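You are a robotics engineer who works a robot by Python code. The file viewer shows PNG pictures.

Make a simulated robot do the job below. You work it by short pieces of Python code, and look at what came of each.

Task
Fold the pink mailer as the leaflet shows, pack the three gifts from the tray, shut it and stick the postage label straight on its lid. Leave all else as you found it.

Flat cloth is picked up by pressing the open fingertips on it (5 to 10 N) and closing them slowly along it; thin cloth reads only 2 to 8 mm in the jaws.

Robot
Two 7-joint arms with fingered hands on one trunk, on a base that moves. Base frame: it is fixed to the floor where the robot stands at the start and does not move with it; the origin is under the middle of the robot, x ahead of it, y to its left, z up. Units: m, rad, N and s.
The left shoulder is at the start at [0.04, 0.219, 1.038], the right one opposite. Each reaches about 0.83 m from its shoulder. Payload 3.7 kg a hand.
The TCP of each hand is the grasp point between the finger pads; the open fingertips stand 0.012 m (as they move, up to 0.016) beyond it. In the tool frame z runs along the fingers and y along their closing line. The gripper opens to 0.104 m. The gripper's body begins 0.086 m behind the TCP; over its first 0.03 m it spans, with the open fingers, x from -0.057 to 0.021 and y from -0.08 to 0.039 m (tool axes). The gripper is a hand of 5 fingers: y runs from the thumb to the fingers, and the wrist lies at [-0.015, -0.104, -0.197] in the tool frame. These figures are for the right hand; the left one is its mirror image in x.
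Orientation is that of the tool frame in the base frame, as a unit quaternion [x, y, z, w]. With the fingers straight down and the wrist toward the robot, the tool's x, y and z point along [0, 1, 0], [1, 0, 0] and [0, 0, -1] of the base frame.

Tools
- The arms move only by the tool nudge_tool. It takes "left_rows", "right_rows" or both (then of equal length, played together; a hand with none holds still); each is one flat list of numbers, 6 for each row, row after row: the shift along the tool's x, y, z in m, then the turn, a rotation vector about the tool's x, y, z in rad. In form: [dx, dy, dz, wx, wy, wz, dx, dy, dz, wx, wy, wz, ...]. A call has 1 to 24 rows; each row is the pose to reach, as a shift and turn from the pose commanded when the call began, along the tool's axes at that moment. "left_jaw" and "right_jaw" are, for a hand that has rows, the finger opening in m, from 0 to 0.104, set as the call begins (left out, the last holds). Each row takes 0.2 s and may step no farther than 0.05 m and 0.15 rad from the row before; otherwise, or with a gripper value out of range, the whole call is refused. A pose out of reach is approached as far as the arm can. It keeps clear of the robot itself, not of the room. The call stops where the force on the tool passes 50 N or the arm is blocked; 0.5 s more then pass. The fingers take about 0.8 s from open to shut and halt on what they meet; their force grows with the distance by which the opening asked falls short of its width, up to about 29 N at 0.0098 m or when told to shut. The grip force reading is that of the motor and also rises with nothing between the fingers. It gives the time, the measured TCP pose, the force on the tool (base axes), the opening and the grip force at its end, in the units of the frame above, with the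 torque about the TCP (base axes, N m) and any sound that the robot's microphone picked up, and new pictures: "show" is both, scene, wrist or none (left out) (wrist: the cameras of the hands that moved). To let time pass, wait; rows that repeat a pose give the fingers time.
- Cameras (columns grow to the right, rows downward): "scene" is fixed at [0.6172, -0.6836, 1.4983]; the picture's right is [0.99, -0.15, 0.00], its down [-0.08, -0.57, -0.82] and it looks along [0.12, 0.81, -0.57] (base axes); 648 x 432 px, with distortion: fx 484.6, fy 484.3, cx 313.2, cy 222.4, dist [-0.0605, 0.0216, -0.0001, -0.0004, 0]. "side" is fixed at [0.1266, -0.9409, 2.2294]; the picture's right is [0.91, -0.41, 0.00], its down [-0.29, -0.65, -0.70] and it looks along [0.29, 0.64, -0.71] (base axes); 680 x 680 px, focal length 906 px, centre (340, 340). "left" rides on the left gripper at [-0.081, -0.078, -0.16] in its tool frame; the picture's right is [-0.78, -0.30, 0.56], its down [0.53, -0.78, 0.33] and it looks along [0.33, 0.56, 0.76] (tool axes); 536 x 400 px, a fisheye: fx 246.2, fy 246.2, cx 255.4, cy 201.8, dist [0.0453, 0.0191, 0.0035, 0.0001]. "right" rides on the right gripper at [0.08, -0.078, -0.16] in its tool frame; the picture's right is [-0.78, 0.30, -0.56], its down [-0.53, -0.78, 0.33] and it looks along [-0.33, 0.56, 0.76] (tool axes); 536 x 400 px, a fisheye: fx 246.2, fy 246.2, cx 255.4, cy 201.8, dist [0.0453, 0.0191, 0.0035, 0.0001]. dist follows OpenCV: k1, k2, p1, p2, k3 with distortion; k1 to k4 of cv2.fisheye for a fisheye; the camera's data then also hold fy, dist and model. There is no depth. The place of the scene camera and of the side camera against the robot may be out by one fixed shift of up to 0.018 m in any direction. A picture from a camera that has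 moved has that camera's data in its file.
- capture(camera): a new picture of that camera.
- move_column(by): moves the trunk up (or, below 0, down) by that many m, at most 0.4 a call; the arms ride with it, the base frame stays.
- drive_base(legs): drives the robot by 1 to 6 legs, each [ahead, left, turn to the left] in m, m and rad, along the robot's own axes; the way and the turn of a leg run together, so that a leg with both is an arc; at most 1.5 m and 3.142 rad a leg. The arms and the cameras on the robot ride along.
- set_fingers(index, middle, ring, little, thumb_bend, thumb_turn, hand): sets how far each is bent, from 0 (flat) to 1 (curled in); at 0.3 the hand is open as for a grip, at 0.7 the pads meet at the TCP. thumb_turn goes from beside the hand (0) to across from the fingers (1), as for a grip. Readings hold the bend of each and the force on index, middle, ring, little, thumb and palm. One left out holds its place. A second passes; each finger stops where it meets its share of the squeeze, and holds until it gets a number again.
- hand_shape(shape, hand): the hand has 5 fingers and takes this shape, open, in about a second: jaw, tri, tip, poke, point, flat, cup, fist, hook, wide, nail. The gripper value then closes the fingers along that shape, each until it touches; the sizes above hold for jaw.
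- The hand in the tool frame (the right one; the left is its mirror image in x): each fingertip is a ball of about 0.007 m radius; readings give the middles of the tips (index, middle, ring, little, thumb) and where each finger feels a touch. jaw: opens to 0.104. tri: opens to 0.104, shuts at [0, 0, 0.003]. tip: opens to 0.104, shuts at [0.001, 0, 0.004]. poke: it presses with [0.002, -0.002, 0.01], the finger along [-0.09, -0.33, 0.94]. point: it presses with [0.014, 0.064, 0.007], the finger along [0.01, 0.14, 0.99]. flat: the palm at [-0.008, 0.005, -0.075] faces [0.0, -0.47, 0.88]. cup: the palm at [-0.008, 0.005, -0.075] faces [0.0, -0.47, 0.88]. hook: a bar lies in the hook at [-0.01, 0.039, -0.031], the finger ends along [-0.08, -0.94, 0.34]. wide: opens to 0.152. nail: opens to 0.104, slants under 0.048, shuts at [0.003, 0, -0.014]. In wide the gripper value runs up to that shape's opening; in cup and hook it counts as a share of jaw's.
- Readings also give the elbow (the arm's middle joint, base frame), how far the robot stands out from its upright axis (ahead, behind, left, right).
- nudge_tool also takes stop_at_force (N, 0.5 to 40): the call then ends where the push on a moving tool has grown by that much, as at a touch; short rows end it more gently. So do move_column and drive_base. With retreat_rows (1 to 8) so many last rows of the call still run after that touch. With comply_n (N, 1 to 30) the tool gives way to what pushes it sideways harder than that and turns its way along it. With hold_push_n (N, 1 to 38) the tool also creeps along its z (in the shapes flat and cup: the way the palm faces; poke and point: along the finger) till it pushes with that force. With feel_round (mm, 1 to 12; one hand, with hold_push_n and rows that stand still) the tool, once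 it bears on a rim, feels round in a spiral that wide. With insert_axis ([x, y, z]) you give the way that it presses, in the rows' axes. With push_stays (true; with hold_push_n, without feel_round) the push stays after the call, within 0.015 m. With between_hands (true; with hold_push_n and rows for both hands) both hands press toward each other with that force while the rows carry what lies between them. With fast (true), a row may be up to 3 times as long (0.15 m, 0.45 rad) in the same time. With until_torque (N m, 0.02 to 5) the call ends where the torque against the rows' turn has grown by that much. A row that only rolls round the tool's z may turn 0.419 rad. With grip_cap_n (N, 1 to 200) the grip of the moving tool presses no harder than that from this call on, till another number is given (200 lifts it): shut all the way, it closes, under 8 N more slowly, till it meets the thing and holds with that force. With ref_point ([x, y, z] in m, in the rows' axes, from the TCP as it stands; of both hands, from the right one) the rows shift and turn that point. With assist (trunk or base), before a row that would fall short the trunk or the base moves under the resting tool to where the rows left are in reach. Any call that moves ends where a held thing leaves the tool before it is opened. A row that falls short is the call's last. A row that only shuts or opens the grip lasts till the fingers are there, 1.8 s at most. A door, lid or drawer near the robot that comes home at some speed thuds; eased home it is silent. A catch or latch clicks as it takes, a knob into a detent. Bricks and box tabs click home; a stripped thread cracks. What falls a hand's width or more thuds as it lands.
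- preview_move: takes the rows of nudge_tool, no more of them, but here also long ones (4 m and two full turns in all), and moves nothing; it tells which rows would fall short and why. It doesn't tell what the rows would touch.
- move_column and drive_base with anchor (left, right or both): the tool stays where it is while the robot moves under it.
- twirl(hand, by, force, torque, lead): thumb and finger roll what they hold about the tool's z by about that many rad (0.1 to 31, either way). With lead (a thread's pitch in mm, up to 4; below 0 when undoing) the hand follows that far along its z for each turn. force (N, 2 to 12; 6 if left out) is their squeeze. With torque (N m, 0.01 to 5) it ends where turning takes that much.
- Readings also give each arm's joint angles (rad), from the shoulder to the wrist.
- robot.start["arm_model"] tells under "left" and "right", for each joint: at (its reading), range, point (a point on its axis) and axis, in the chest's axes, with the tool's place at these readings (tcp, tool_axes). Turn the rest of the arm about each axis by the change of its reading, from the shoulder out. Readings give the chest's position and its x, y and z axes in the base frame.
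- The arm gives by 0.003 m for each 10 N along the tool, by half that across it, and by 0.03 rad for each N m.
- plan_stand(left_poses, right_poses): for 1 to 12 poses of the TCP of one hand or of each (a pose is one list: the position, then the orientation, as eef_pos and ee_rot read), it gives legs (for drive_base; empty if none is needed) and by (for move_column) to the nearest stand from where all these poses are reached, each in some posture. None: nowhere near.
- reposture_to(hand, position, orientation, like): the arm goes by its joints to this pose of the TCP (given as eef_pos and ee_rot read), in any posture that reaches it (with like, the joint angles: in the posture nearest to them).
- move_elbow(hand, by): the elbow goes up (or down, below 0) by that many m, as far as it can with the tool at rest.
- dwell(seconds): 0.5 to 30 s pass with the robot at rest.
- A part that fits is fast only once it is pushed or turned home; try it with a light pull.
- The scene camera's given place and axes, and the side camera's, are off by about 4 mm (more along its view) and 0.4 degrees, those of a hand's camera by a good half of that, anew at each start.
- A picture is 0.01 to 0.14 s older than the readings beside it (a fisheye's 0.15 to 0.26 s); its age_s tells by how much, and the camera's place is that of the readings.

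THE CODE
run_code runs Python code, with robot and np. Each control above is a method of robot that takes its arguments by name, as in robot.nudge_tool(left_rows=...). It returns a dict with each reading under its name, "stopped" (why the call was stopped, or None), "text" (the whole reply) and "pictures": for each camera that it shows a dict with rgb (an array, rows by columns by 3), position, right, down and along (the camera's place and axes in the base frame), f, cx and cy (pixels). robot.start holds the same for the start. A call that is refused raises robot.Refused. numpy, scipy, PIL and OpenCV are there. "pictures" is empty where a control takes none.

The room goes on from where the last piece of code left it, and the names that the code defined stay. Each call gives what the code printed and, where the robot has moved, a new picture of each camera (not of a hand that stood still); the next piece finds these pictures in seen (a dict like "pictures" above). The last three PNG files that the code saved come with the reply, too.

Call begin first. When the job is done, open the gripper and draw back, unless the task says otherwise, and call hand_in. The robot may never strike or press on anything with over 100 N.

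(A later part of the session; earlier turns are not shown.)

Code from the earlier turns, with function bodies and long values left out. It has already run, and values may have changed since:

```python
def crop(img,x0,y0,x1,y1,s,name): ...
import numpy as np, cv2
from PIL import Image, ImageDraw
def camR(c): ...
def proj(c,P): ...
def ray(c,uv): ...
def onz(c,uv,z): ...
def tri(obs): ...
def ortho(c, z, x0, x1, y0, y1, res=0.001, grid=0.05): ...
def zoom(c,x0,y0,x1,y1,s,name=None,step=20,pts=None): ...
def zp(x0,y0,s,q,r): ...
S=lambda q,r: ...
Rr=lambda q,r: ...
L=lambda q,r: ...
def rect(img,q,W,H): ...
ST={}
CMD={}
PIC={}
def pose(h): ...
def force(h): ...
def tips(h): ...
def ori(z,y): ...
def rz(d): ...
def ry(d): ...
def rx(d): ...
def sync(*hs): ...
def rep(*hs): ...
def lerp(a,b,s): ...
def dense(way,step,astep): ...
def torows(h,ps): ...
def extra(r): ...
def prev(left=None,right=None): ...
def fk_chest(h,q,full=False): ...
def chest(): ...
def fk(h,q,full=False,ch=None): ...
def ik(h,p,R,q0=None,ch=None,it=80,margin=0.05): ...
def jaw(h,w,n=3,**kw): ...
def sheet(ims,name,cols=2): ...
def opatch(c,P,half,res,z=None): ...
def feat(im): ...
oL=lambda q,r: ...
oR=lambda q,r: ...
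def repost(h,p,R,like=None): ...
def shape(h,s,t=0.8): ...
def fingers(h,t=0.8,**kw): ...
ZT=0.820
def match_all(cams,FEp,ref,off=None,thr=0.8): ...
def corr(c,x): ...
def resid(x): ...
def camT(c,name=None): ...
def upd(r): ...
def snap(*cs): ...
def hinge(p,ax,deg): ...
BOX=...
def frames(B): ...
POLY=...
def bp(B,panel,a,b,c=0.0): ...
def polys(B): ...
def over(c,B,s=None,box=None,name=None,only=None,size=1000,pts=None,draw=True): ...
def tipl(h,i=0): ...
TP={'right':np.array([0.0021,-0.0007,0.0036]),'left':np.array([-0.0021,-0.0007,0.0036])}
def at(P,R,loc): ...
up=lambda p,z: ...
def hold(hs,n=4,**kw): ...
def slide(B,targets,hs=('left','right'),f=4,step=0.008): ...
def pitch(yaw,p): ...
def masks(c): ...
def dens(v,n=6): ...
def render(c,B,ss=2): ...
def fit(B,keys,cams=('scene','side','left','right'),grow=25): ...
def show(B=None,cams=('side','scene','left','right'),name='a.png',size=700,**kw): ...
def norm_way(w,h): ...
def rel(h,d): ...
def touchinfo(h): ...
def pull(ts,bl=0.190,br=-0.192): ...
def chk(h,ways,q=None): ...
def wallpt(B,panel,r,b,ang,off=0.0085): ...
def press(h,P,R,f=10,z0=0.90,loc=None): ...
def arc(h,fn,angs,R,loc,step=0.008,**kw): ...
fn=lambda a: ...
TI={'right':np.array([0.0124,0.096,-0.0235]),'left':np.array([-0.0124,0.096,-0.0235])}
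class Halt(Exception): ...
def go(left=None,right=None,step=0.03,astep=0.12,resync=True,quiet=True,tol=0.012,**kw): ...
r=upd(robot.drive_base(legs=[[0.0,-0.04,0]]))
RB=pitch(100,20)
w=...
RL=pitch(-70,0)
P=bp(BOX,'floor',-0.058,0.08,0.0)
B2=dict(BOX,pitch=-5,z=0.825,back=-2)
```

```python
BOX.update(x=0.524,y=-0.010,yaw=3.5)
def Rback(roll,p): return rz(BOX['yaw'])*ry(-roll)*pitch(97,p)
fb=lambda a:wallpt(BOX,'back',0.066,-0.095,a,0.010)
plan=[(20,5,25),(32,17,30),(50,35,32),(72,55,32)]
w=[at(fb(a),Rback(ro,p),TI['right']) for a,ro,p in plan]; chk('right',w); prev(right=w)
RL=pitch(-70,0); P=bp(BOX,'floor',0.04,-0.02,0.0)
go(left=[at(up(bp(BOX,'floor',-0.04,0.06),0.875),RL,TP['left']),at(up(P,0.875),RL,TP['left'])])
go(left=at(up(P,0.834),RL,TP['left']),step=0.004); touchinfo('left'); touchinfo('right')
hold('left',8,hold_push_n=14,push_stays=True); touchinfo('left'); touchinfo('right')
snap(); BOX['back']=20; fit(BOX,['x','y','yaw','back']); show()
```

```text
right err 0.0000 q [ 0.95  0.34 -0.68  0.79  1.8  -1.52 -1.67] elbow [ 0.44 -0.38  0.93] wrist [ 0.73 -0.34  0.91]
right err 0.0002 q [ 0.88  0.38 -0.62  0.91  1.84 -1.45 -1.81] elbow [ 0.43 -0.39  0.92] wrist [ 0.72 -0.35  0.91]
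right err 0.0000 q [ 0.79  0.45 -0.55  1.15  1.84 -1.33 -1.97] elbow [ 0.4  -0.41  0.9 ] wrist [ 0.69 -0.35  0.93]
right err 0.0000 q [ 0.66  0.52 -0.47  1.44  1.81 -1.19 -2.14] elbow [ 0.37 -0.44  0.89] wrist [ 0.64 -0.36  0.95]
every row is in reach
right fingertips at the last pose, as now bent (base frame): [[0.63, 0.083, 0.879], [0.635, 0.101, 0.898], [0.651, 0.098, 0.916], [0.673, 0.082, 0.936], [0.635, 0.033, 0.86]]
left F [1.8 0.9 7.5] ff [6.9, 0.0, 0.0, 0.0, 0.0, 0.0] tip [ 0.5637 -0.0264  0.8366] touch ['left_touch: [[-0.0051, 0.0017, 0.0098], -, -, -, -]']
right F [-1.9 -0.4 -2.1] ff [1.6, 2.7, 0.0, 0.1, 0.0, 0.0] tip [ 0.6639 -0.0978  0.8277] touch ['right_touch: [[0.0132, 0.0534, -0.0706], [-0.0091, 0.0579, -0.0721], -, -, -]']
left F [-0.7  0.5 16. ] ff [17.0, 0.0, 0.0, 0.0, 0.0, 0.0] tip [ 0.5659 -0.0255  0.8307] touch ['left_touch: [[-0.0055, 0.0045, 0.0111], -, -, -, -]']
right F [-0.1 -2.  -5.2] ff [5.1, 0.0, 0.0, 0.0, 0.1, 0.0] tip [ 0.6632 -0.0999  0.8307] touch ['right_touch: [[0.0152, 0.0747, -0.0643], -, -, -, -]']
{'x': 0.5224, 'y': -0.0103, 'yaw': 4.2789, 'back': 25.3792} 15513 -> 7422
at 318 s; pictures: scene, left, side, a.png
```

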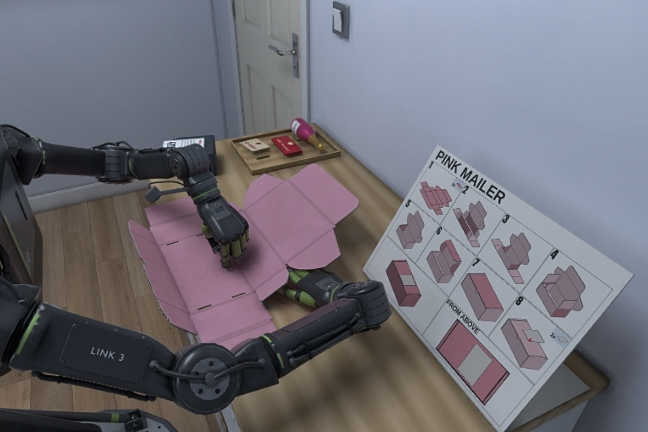

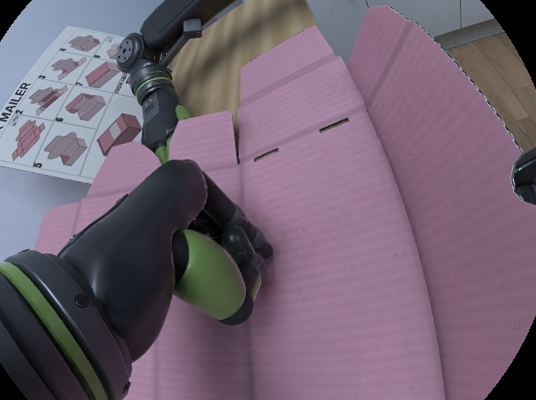

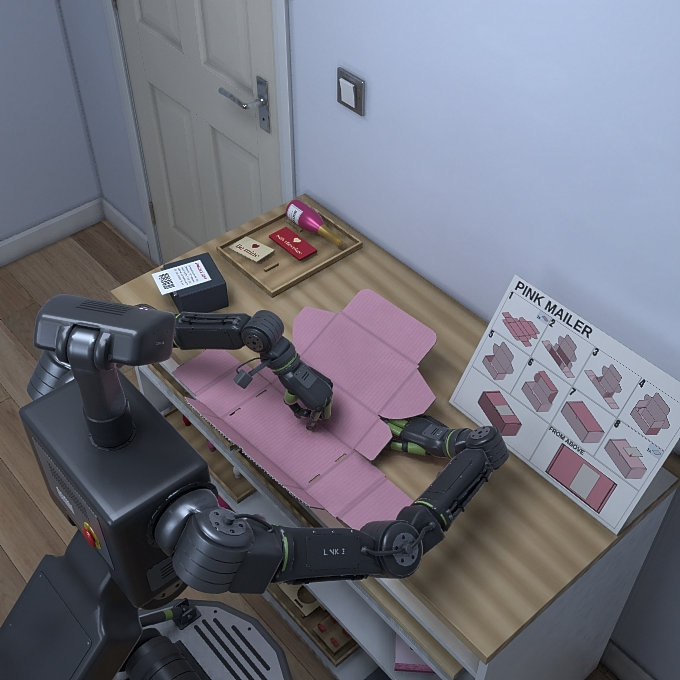

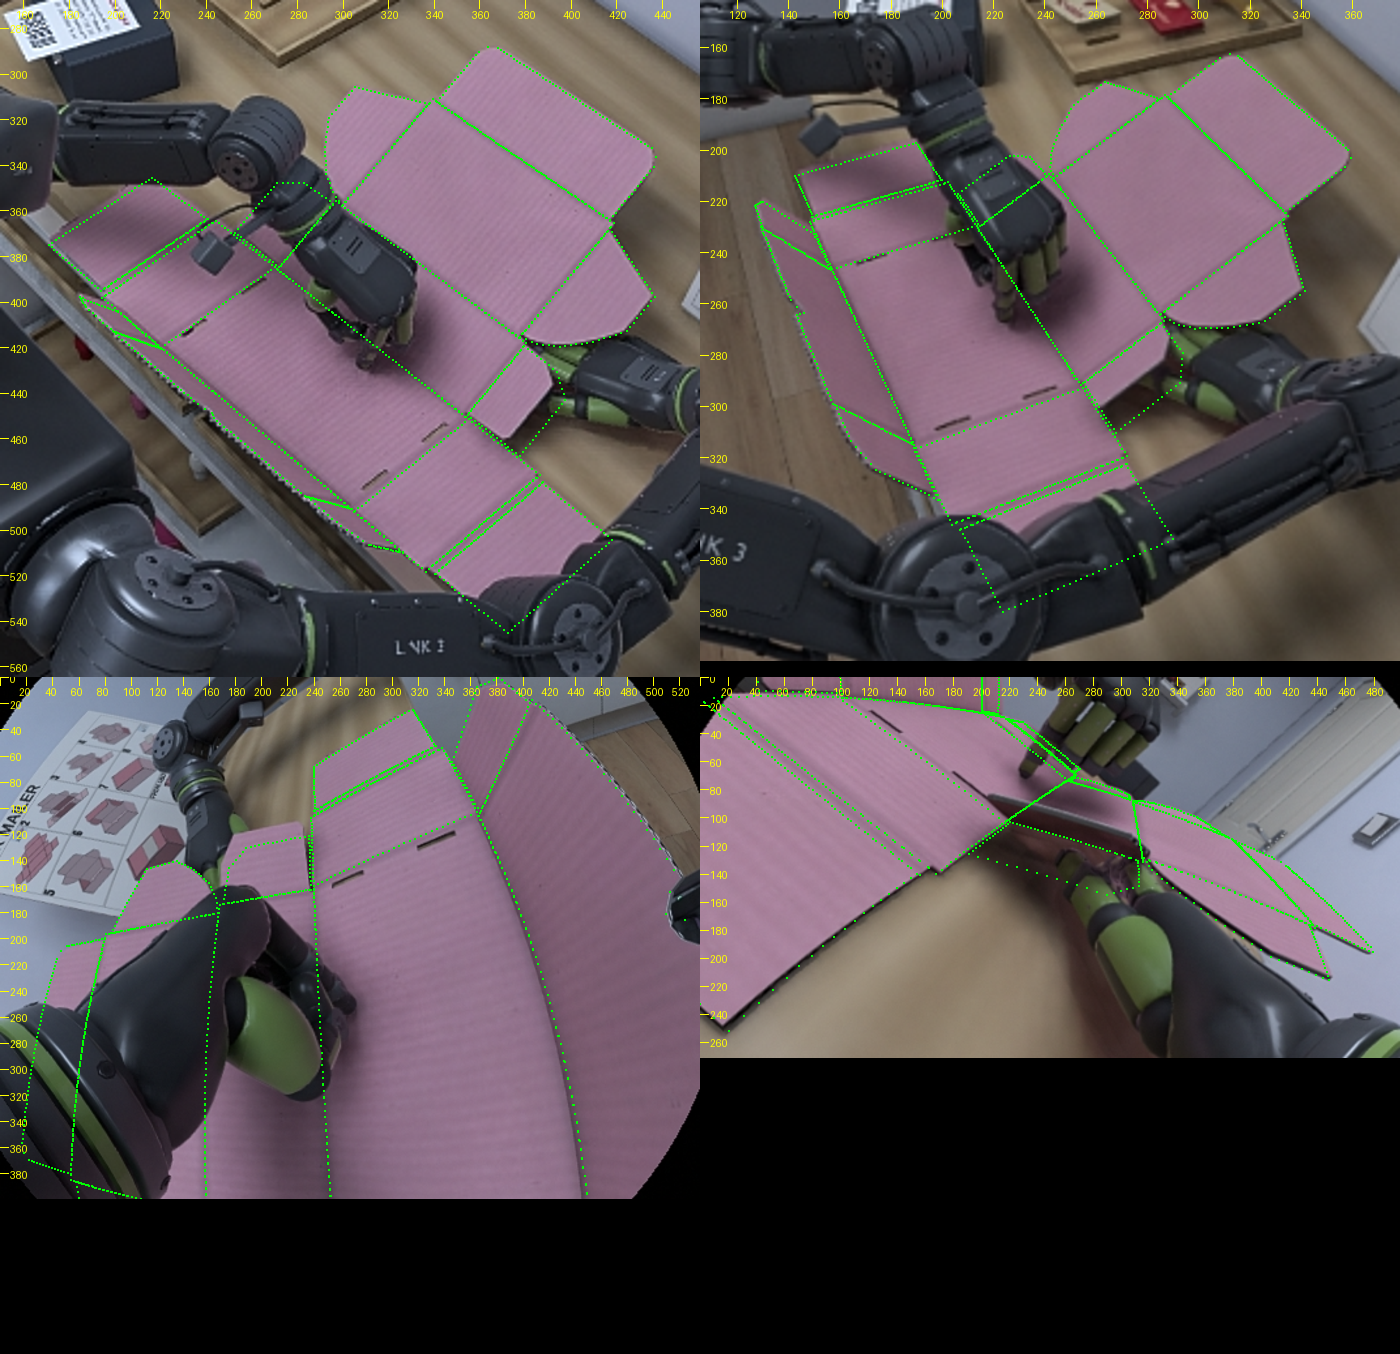

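```python
def pivot(h,Rnew,f,**kw):
    sync(h); p,R=CMD[h]; loc=tipl(h); P=p+R.apply(loc)
    n=max(1,int(np.ceil((R.inv()*Rnew).magnitude()/0.05)))
    go(**{h:[at(P,lerp((p,R),(p,Rnew),(i+1)/n)[1],loc) for i in range(n)]},hold_push_n=f,push_stays=True,**kw)
fb=lambda a:wallpt(BOX,'back',0.066,-0.090,a,0.016)
go(right=at(fb(32),Rback(17,33),TI['right']),step=0.005,astep=0.05,resync=False); touchinfo('right')
pivot('left',ry(-20)*pitch(-70,0),15); touchinfo('left')
for a,ro,p in [(45,30,36),(58,42,38),(70,52,38)]:
    go(right=at(fb(a),Rback(ro,p),TI['right']),step=0.005,astep=0.05,resync=False); touchinfo('right')
touchinfo('left'); snap(); BOX['back']=70; fit(BOX,['x','y','yaw','back']); show()
```

```text
right F [ 1.6 -0.8 -1.8] ff [0.0, 2.9, 0.0, 0.0, 0.0, 0.0] tip [ 0.6641 -0.0905  0.8389] touch ['right_touch: [-, [-0.0091, 0.0764, -0.0572], -, -, -]']
left F [-3.  -3.  13.6] ff [13.7, 0.0, 0.0, 0.0, 0.0, 0.0] tip [ 0.5623 -0.0296  0.8309] touch ['left_touch: [[-0.0051, 0.0005, 0.0105], -, -, -, -]']
right F [ 1.9  0.1 -2.7] ff [0.0, 3.7, 0.1, 0.0, 0.0, 0.1] tip [ 0.6584 -0.0933  0.8507] touch ['right_touch: [-, [-0.0092, 0.0782, -0.0578], -, -, -]']
right F [ 1.7  0.  -2.5] ff [0.0, 0.0, 2.3, 0.0, 0.1, 0.0] tip [ 0.6506 -0.0918  0.8638] touch ['right_touch: [-, -, [-0.0313, 0.0862, -0.045], -, -]']
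right F [ 2.6 -0.5 -0.3] ff [0.2, 0.0, 2.5, 0.0, 0.0, 0.0] tip [ 0.6369 -0.092   0.876 ] touch ['right_touch: [-, -, [-0.031, 0.0709, -0.0612], -, -]']
left F [-3.5 -1.  15.5] ff [15.8, 0.0, 0.0, 0.0, 0.1, 0.0] tip [ 0.5596 -0.0178  0.8315] touch ['left_touch: [[-0.0063, -0.0092, 0.0066], -, -, -, -]']
{'x': 0.5193, 'y': -0.0009, 'yaw': 2.588, 'back': 59.0035} 23725 -> 7105
at 327 s; pictures: scene, right, left, side, a.png
```

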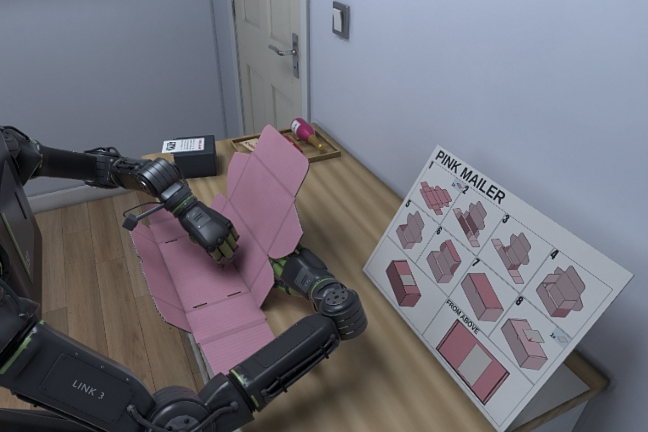

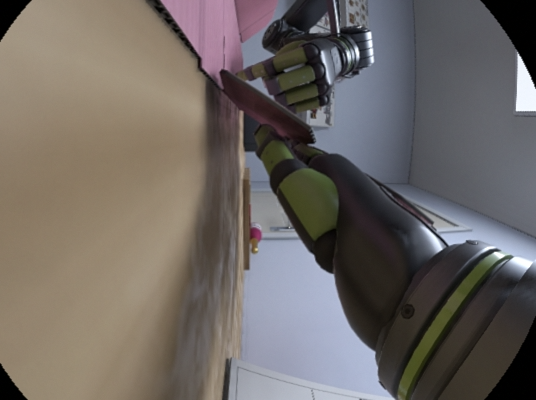

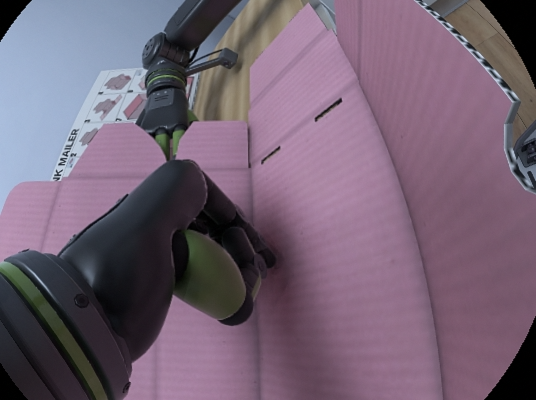

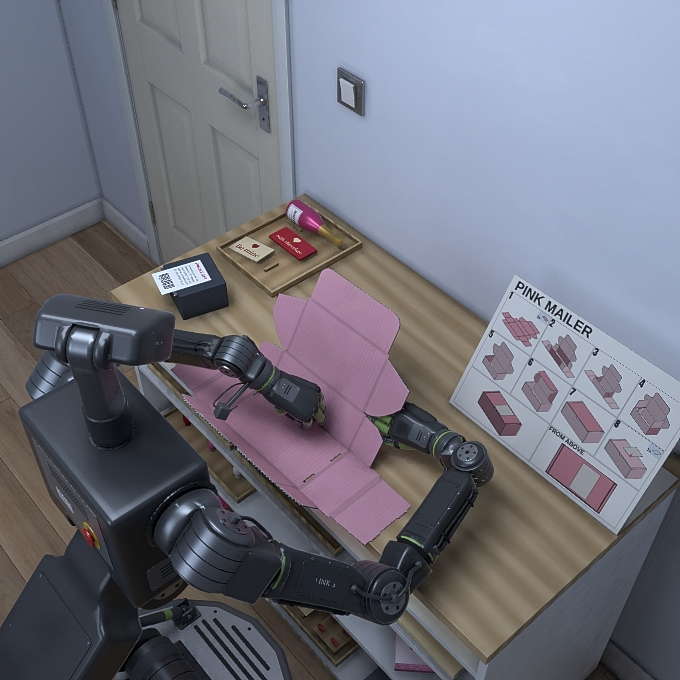

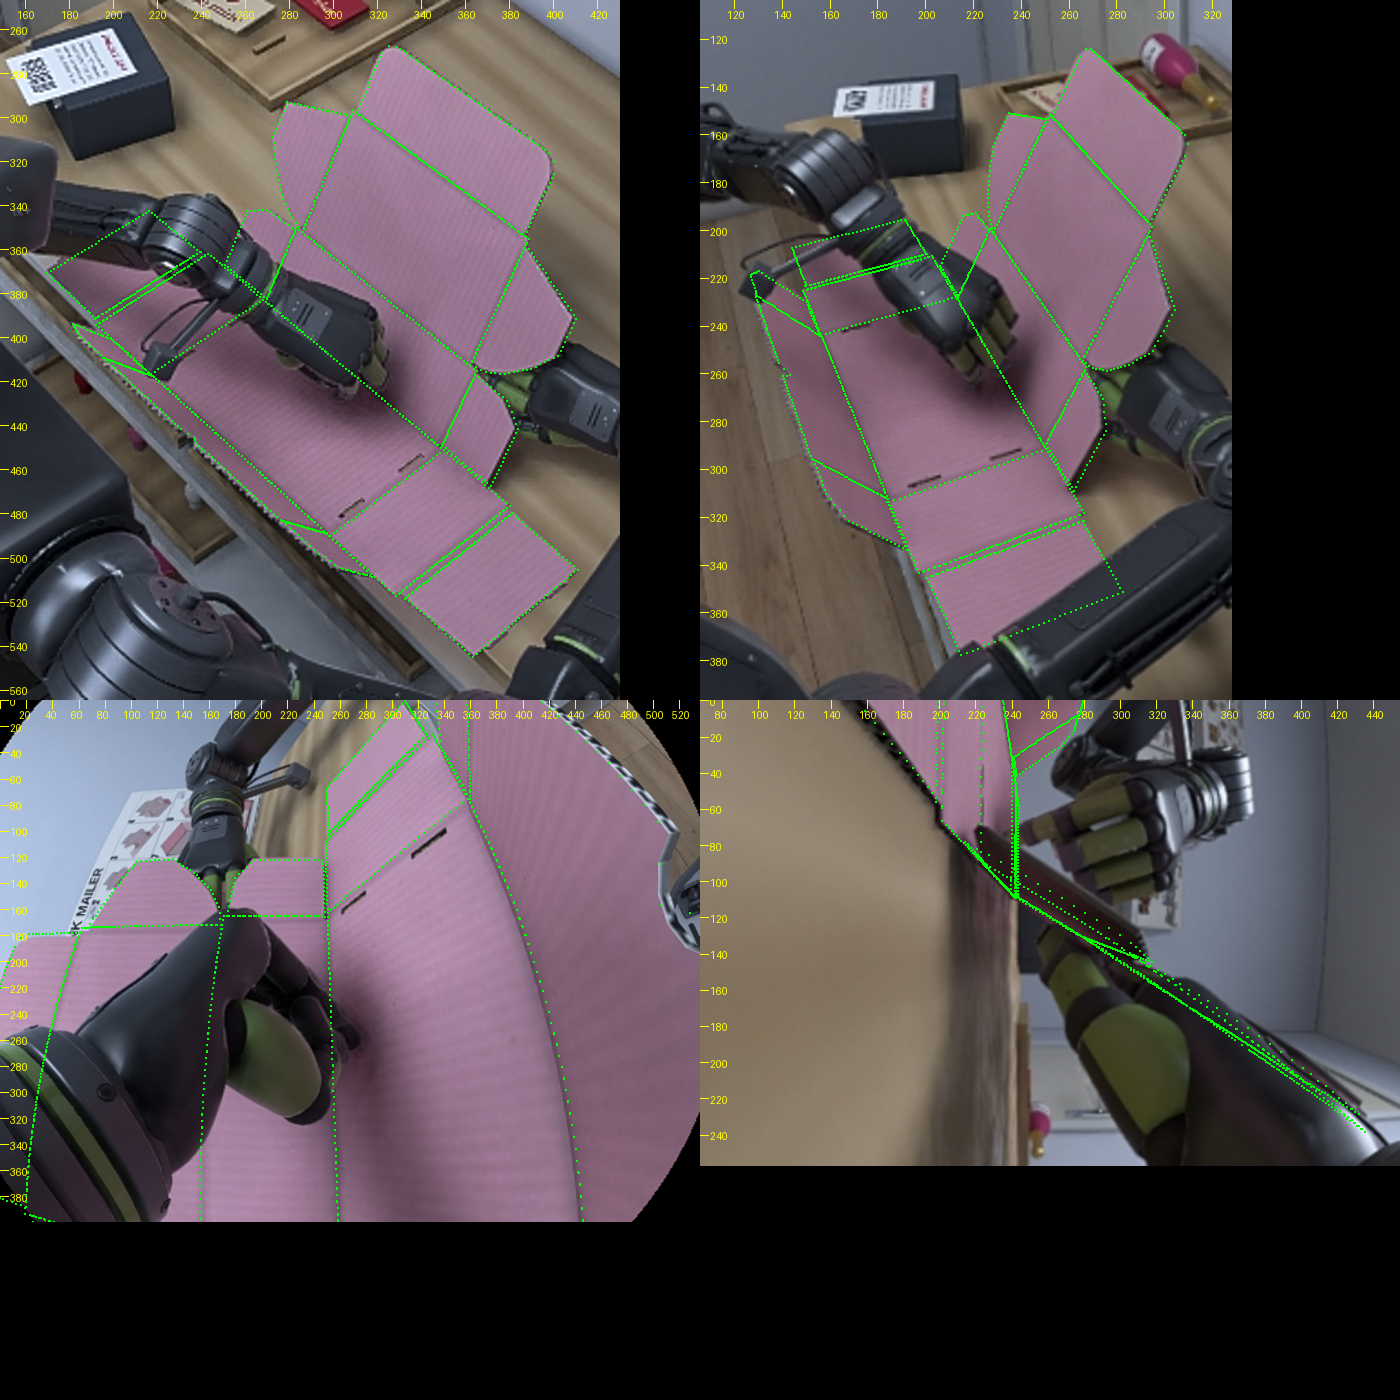

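```python
go(right=[at(fb(58),Rback(42,38),TI['right']),at(fb(42),Rback(28,36),TI['right'])],step=0.006,astep=0.06,resync=False); touchinfo('right')
sync('left'); go(left=rel('left',[0,0,0.025])); upd(robot.dwell(seconds=0.5)); snap(); BOX['back']=32; fit(BOX,['x','y','yaw','back'])
RL=ry(-12)*pitch(-72,14); P=bp(BOX,'floor',0.012,0.0)
go(left=at(up(P,0.85),RL,TP['left'])); go(left=at(up(P,0.833),RL,TP['left']),step=0.004); hold('left',8,hold_push_n=12,push_stays=True); touchinfo('left')
fb=lambda a:wallpt(BOX,'back',0.068,-0.090,a,0.014)
def Rb2(roll,p,dn): return rz(BOX['yaw'])*ry(-roll)*pitch(97-dn,p)
plan=[(55,42,38,3),(70,57,38,8),(85,72,38,12),(98,84,38,15)]
w=[at(fb(a),Rb2(ro,p,dn),TI['right']) for a,ro,p,dn in plan]; chk('right',w); prev(right=w)
for p,R in w: print('cam',p+R.apply([0.08,-0.078,-0.16]))
```

```text
right F [ 1.2 -0.3 -1.5] ff [0.0, 0.1, 1.1, 0.0, 0.0, 0.1] tip [ 0.6536 -0.0859  0.8496] touch ['right_touch: [-, -, [-0.0319, 0.0714, -0.0615], -, -]']
{'x': 0.5133, 'y': -0.0024, 'yaw': -0.1498, 'back': 33.2034} 21642 -> 6732
left F [-4.4  0.5 12.4] ff [11.7, 0.0, 0.0, 0.0, 0.0, 0.0] tip [ 0.5269 -0.0015  0.8302] touch ['left_touch: [[-0.0049, 0.0039, 0.011], -, -, -, -]']
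right err 0.0000 q [ 0.65  0.45 -0.45  1.27  1.87 -1.25 -2.06] elbow [ 0.37 -0.42  0.88] wrist [ 0.66 -0.36  0.91]
right err 0.0000 q [ 0.5   0.46 -0.35  1.46  1.89 -1.12 -2.25] elbow [ 0.34 -0.42  0.86] wrist [ 0.62 -0.36  0.91]
right err 0.0000 q [ 0.38  0.44 -0.25  1.57  1.93 -1.07 -2.52] elbow [ 0.31 -0.42  0.84] wrist [ 0.59 -0.36  0.9 ]
right err 0.0000 q [ 0.3   0.39 -0.18  1.62  1.99 -1.09 -2.76] elbow [ 0.29 -0.41  0.82] wrist [ 0.57 -0.36  0.88]
every row is in reach
right fingertips at the last pose, as now bent (base frame): [[0.595, 0.079, 0.889], [0.588, 0.085, 0.913], [0.593, 0.074, 0.932], [0.606, 0.049, 0.951], [0.601, 0.037, 0.854]]
cam [ 0.5915 -0.3179  0.8342]
cam [ 0.5771 -0.3125  0.8204]
cam [ 0.5727 -0.3069  0.8053]
cam [ 0.5738 -0.3021  0.7931]
at 335 s; pictures: scene, right, left, side
```

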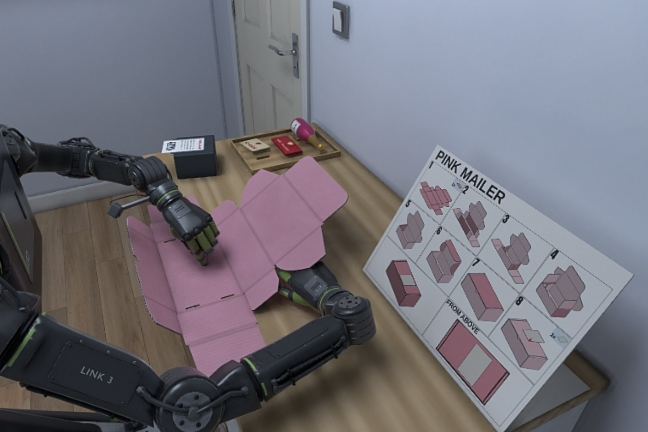

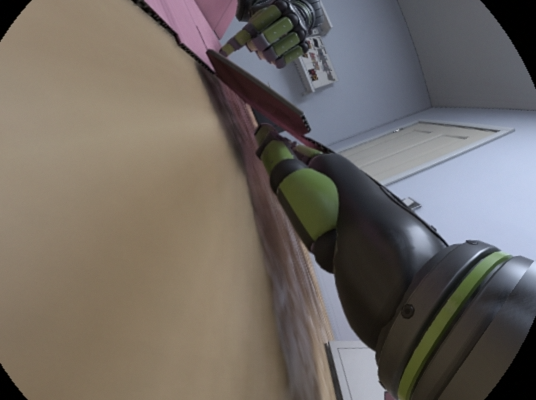

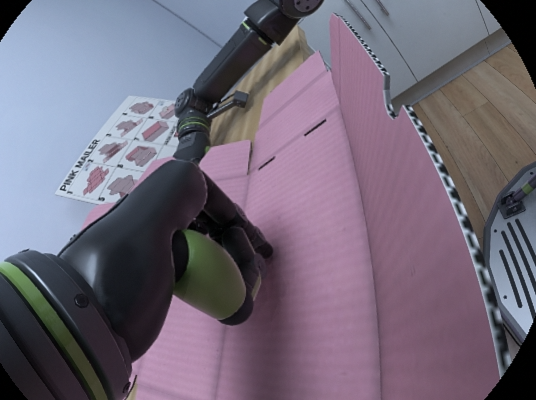

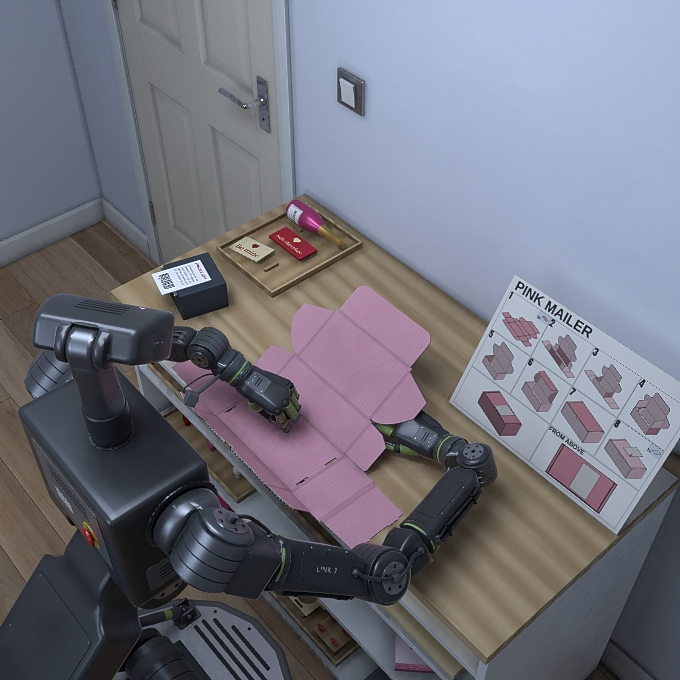

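```python
from scipy.optimize import brentq
MCP=np.array([[0.009,0.020,-0.084],[-0.011,0.022,-0.081],[-0.029,0.019,-0.084],[-0.045,0.012,-0.089]]); FLEN=[0.100,0.106,0.102,0.086]
def arcpts(a,b,Lg,side,n=8):
    d=np.linalg.norm(b-a); u=(b-a)/d; v=side-u*(side@u); v/=np.linalg.norm(v)
    if d>=Lg*0.999: return a+(b-a)*np.linspace(0,1,n)[:,None]
    th=brentq(lambda t:np.sin(t)/t-d/Lg,1e-4,np.pi-1e-4); Rr=Lg/(2*th); t=np.linspace(-th,th,n)
    return (a+b)/2+np.outer(Rr*np.sin(t),u)+np.outer(Rr*(np.cos(t)-np.cos(th)),v)
def handsph(h,ft=None):
    ft=np.array(ST[h+'_fingertips'] if ft is None else ft,float).copy(); m=np.array([1,1,1]) if h=='right' else np.array([-1,1,1]); ft=ft*m
    S=[((-0.015,-0.104,-0.197),0.046,'wrist'),((-0.015,-0.071,-0.155),0.036,'flange'),((-0.015,-0.045,-0.128),0.031,'palm'),((0.003,-0.02,-0.108),0.021,'palm'),((-0.036,-0.02,-0.108),0.021,'palm'),((-0.016,-0.01,-0.102),0.02,'palm'),((0.005,0.003,-0.094),0.017,'palm'),((-0.04,0.0,-0.097),0.017,'palm'),((-0.017,0.007,-0.092),0.017,'palm'),((0.084,-0.085,-0.169),0.019,'cam'),((0.058,-0.085,-0.17),0.008,'cam'),((0.038,-0.085,-0.17),0.008,'cam')]
    for i in range(4):
        u=ft[i]-MCP[i]; side=np.array([0,u[2],-u[1]])
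        for j,p in enumerate(arcpts(MCP[i],ft[i],FLEN[i],side,9)): S.append((p,0.0072 if j==8 else 0.0085 if j>4 else 0.0095,['index','middle','ring','little'][i]+('T' if j==8 else '')))
    a=np.array([0.006,-0.035,-0.108]); u=ft[4]-a
    side=np.array([1.0,0.2,0.2]) if ft[4][0]>0.03 else np.array([0.1,-u[2],u[1]])
    for j,p in enumerate(arcpts(a,ft[4],0.118 if ft[4][0]>0.03 else 0.125,side,10)): S.append((p,0.0072 if j==9 else 0.015 if j<4 else 0.0095,'thumb'+('T' if j==9 else '')))
    return np.array([np.array(s[0])*m for s in S]),np.array([s[1] for s in S]),[s[2] for s in S]
def pdist(P,poly2,T):
    Q=(P-T[:3,3])@T[:3,:3]; c=np.array(poly2,np.float32)*1000
    d2=np.array([max(0,-cv2.pointPolygonTest(c,(float(q[0]*1000),float(q[1]*1000)),True))/1000 for q in Q]); return np.hypot(d2,Q[:,2])-0.0014
def boxd(P,lo,hi): return np.linalg.norm(np.maximum(np.maximum(np.array(lo)-P,P-np.array(hi)),0),axis=1)
def clear(h,p,R,B=None,ft=None,thr=0.012,skip=()):
    C,r,nm=handsph(h,ft); P=p+R.apply(C); B=B or BOX; T=frames(B); D={k:pdist(P,v,T[k])-r for k,v in POLY.items() if k not in skip}
    D['table']=boxd(P,[0.48,-0.6,0],[1.06,0.6,ZT])-r; D['disp']=boxd(P,[0.52,0.372,0],[0.70,0.52,0.905])-r
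    D['leaf']=np.where(P[:,1]-r<-0.155,(0.83-P[:,0])*0.91+(P[:,2]-ZT)*0.42,1)-r
    out=[]
    for k,d in D.items():
        seen={}
        for i in np.argsort(d):
            if d[i]<thr and nm[i].rstrip('T') not in seen: seen[nm[i].rstrip('T')]=1; out.append('%s-%s %.0f'%(k,nm[i],d[i]*1000))
    return ', '.join(out)
def drawhand(im,c,h,p=None,R=None):
    x0,y0,s=im.info['z']; d=ImageDraw.Draw(im); C,r,nm=handsph(h)
    if p is None: p,R=pose(h)
    P=p+R.apply(C)
    for q,rr,(u,v) in zip(P,r,proj(c,P)):
        rad=rr/np.linalg.norm(q-c['position'])*c['f']*s; a=(u-x0+.5)*s; b=(v-y0+.5)*s; d.ellipse([a-rad,b-rad,a+rad,b+rad],outline=(255,255,0))
    return im
snap()
def hv(n,h,half=0.2,size=650):
    c=PIC[n]; p,R=pose(h); q=p+R.apply([0,-0.02,-0.1]); u,v=proj(c,q)[0]; w=half/np.linalg.norm(q-c['position'])*c['f']
    return drawhand(over(c,BOX,box=(u-w,v-w,u+w,v+w),size=size,draw=False),c,h)
sheet([hv('scene','left',0.17),hv('side','left',0.17),hv('right','left',0.17),hv('left','right',0.17)],'a.png')
print(clear('left',*pose('left'))); print(clear('right',*pose('right')))
```

```text
floor-indexT 1, table-indexT 3
back-index -3, back-middle 10, lid-ring -5, lid-middle -4, lid-index -1, lid-little 4, tBR-index -2, tBR-thumb 5, wR-ring -7, wR-index -6, wR-middle -5, wR-little -2, wR-palm 0, table-cam 6, table-thumb 9
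at 335 s; pictures: a.png
```

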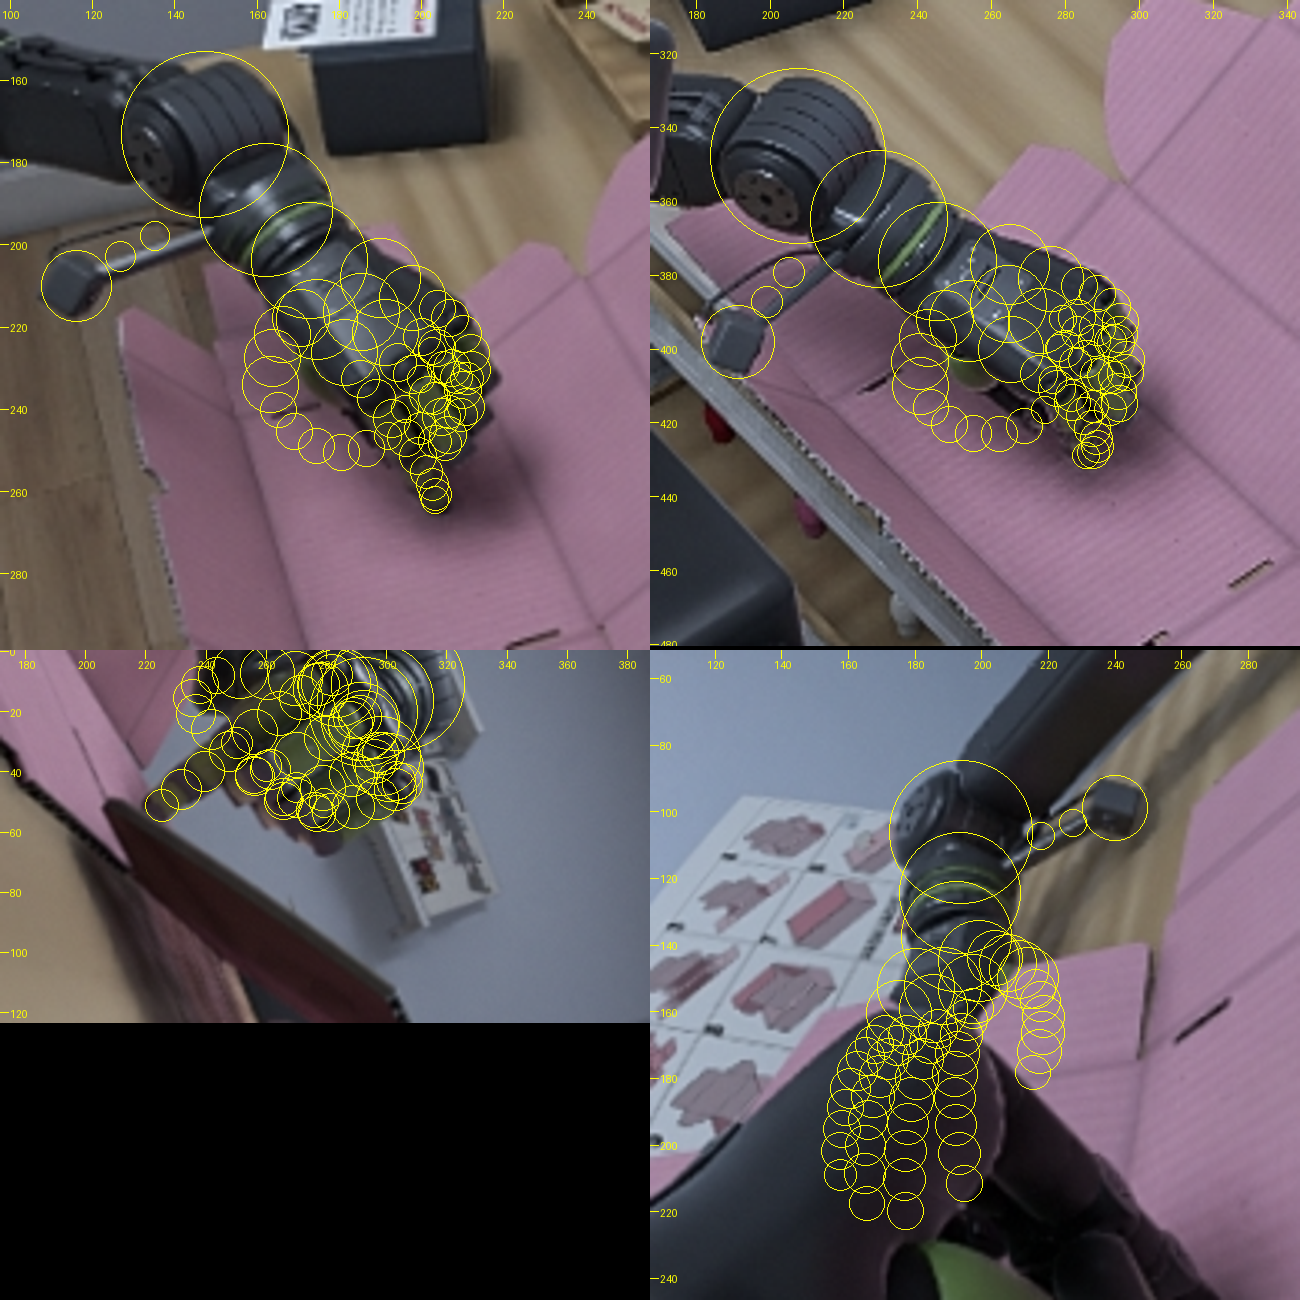

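```python
import inspect
_hs=handsph
def handsph(h,ft=None):
    ft=np.array(ST[h+'_fingertips'] if ft is None else ft,float).copy(); m=np.array([1,1,1]) if h=='right' else np.array([-1,1,1]); ft=ft*m
    S=[((-0.015,-0.104,-0.197),0.046,'wrist'),((-0.015,-0.071,-0.155),0.033,'flange'),((-0.015,-0.045,-0.128),0.030,'palm'),((0.003,-0.02,-0.108),0.021,'palm'),((-0.036,-0.02,-0.108),0.021,'palm'),((-0.016,-0.01,-0.102),0.02,'palm'),((0.005,0.003,-0.094),0.017,'palm'),((-0.04,0.0,-0.097),0.017,'palm'),((-0.017,0.007,-0.092),0.017,'palm'),((0.084,-0.085,-0.169),0.018,'cam'),((0.058,-0.08,-0.163),0.007,'cam'),((0.038,-0.076,-0.16),0.007,'cam')]
    for i in range(4):
        u=ft[i]-MCP[i]; side=np.array([0,u[2],-u[1]]); d=np.linalg.norm(u)
        for j,p in enumerate(arcpts(MCP[i],ft[i],FLEN[i]*(1.06 if d<0.07 else 1),side,9)): S.append((p,0.0072 if j==8 else 0.0085 if j>4 else 0.0095,['index','middle','ring','little'][i]+('T' if j==8 else '')))
    a=np.array([0.006,-0.035,-0.108]); u=ft[4]-a; d=np.linalg.norm(u)
    side=np.array([1.0,0.2,0.2]) if ft[4][0]>0.03 else np.array([0.1,-u[2],u[1]])
    for j,p in enumerate(arcpts(a,ft[4],min(0.118,d+0.018),side,10)): S.append((p,0.0072 if j==9 else 0.015 if j<4 else 0.0095,'thumb'+('T' if j==9 else '')))
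    return np.array([np.array(s[0])*m for s in S]),np.array([s[1] for s in S]),[s[2] for s in S]
def Rb2(roll,p,dn): return rz(BOX['yaw'])*ry(-roll)*pitch(97+dn,p)
fb=lambda a:wallpt(BOX,'back',0.068,-0.085,a,0.014)
plan=[(50,35,38,3),(62,46,38,6),(75,58,38,9),(87,69,38,12),(98,78,38,14)]
w=[at(fb(a),Rb2(ro,p,dn),TI['right']) for a,ro,p,dn in plan]; chk('right',w); prev(right=w)
for (p,R),pl in zip(w,plan): B2=dict(BOX,back=pl[0]-3); print(pl,clear('right',p,R,B2,thr=0.008),'|| L:',clear('left',*pose('left'),B2))
```

```text
right err 0.0001 q [ 0.77  0.4  -0.52  1.11  1.86 -1.37 -2.01] elbow [ 0.4 -0.4  0.9] wrist [ 0.69 -0.34  0.92]
right err 0.0000 q [ 0.76  0.44 -0.51  1.25  1.82 -1.34 -2.08] elbow [ 0.39 -0.41  0.9 ] wrist [ 0.67 -0.34  0.95]
right err 0.0000 q [ 0.73  0.48 -0.5   1.42  1.77 -1.29 -2.15] elbow [ 0.38 -0.43  0.9 ] wrist [ 0.65 -0.33  0.97]
right err 0.0000 q [ 0.69  0.53 -0.49  1.59  1.71 -1.23 -2.2 ] elbow [ 0.37 -0.44  0.9 ] wrist [ 0.63 -0.33  1.  ]
right err 0.0000 q [ 0.65  0.57 -0.47  1.73  1.65 -1.17 -2.24] elbow [ 0.36 -0.45  0.89] wrist [ 0.6  -0.33  1.01]
every row is in reach
right fingertips at the last pose, as now bent (base frame): [[0.593, 0.084, 0.888], [0.585, 0.101, 0.906], [0.589, 0.101, 0.928], [0.603, 0.089, 0.958], [0.604, 0.032, 0.878]]
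(50, 35, 38, 3) back-index -3, back-middle 6, lid-middle -1, lid-ring 1, lid-index 1, tBR-index -5, tBR-thumb 3, wR-middle -2, wR-index -2, wR-ring -1, wR-little 7 || L: floor-indexT 1, table-indexT 3
(62, 46, 38, 6) back-index -2, back-middle 6, lid-middle 0, lid-index 1, lid-ring 2, tBR-index -3, tBR-thumb 3, wR-index -3, wR-middle -1, wR-ring 1 || L: floor-indexT 1, table-indexT 3
(75, 58, 38, 9) back-index -2, back-middle 6, lid-index 1, lid-middle 1, lid-ring 3, tBR-index -1, tBR-thumb 3, wR-index -3, wR-middle 0, wR-ring 2 || L: floor-indexT 1, table-indexT 3
(87, 69, 38, 12) back-index -1, back-middle 6, lid-index 1, lid-middle 2, lid-ring 4, tBR-index -0, tBR-thumb 4, wR-index -3, wR-middle 1, wR-ring 3 || L: floor-indexT 1, table-indexT 3
(98, 78, 38, 14) back-index -0, back-middle 7, lid-index 1, lid-middle 3, lid-ring 6, tBR-index 1, tBR-thumb 5, wR-index -2, wR-middle 3, wR-ring 6 || L: floor-indexT 1, back-little 5, lid-little 4, table-indexT 3
at 335 s; pictures: scene, side
```

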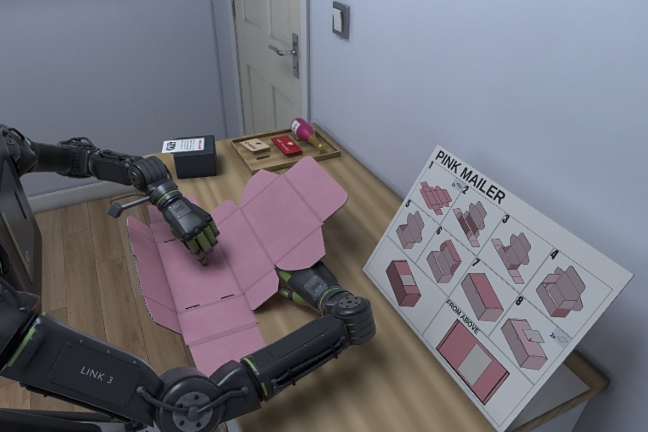

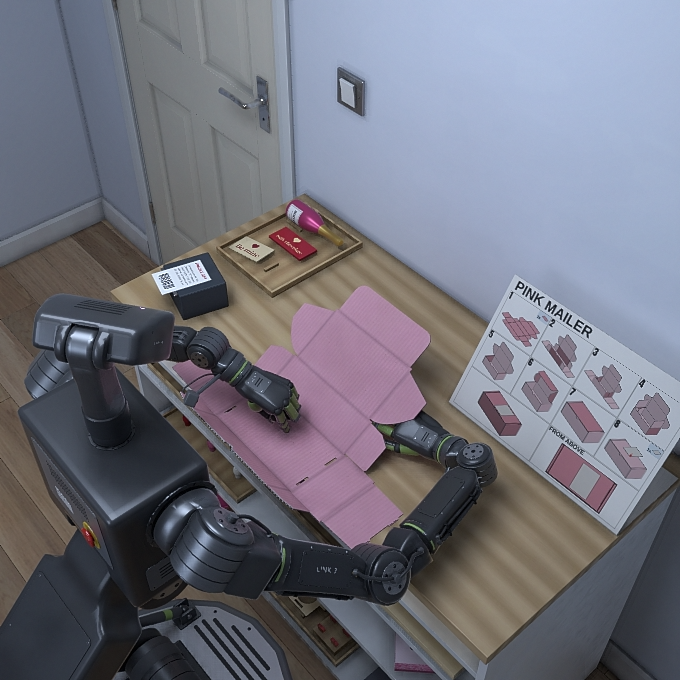

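```python
plan=[(50,35,38,4),(62,46,41,8),(75,58,43,11),(87,69,44,14),(95,76,44,15)]
w=[at(fb(a),Rb2(ro,p,dn),TI['right']) for a,ro,p,dn in plan]
for (p,R),pl in zip(w,plan):
    c=clear('right',p,R,dict(BOX,back=pl[0]-3),thr=0.006); assert 'table' not in c,c
for x in w: go(right=x,step=0.005,astep=0.05,resync=False); touchinfo('right')
touchinfo('left'); snap(); BOX['back']=88; fit(BOX,['x','y','yaw','back','lid']); show()
```

```text
right F [ 1.1  0.7 -0.6] ff [0.1, 0.1, 1.4, 0.0, 0.0, 0.0] tip [ 0.6389 -0.0892  0.8586] touch ['right_touch: [-, -, [-0.0317, 0.0704, -0.0612], -, -]']
right F [ 2.8 -0.3 -3.1] ff [0.0, 2.8, 0.0, 0.0, 0.0, 0.0] tip [ 0.6306 -0.0878  0.8716] touch ['right_touch: [-, [-0.0085, 0.0799, -0.0596], -, -, -]']
right F [ 2.   0.3 -1.5] ff [0.1, 2.3, 0.2, 0.0, 0.0, 0.0] tip [ 0.617  -0.09    0.8811] touch ['right_touch: [-, [-0.0077, 0.1081, -0.0232], -, -, -]']
right F [ 2.1 -0.1  0.5] ff [0.0, 2.3, 0.0, 0.0, 0.0, 0.0] tip [ 0.6017 -0.0872  0.8864] touch ['right_touch: [-, [-0.01, 0.0986, -0.037], -, -, -]']
right F [2.6 0.7 0.3] ff [0.0, 2.3, 0.1, 0.0, 0.1, 0.1] tip [ 0.5927 -0.0861  0.889 ] touch ['right_touch: [-, [-0.0092, 0.1076, -0.0221], -, -, -]']
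left F [-3.6  1.4 11.6] ff [11.2, 0.1, 0.0, 0.0, 0.1, 0.0] tip [0.5224 0.0049 0.8304] touch ['left_touch: [[-0.0058, -0.0043, 0.008], -, -, -, -]']
{'x': 0.5037, 'y': 0.004, 'yaw': -2.3093, 'back': 80.8105, 'lid': -1.4598} 27937 -> 4851
at 343 s; pictures: scene, right, side, a.png
```

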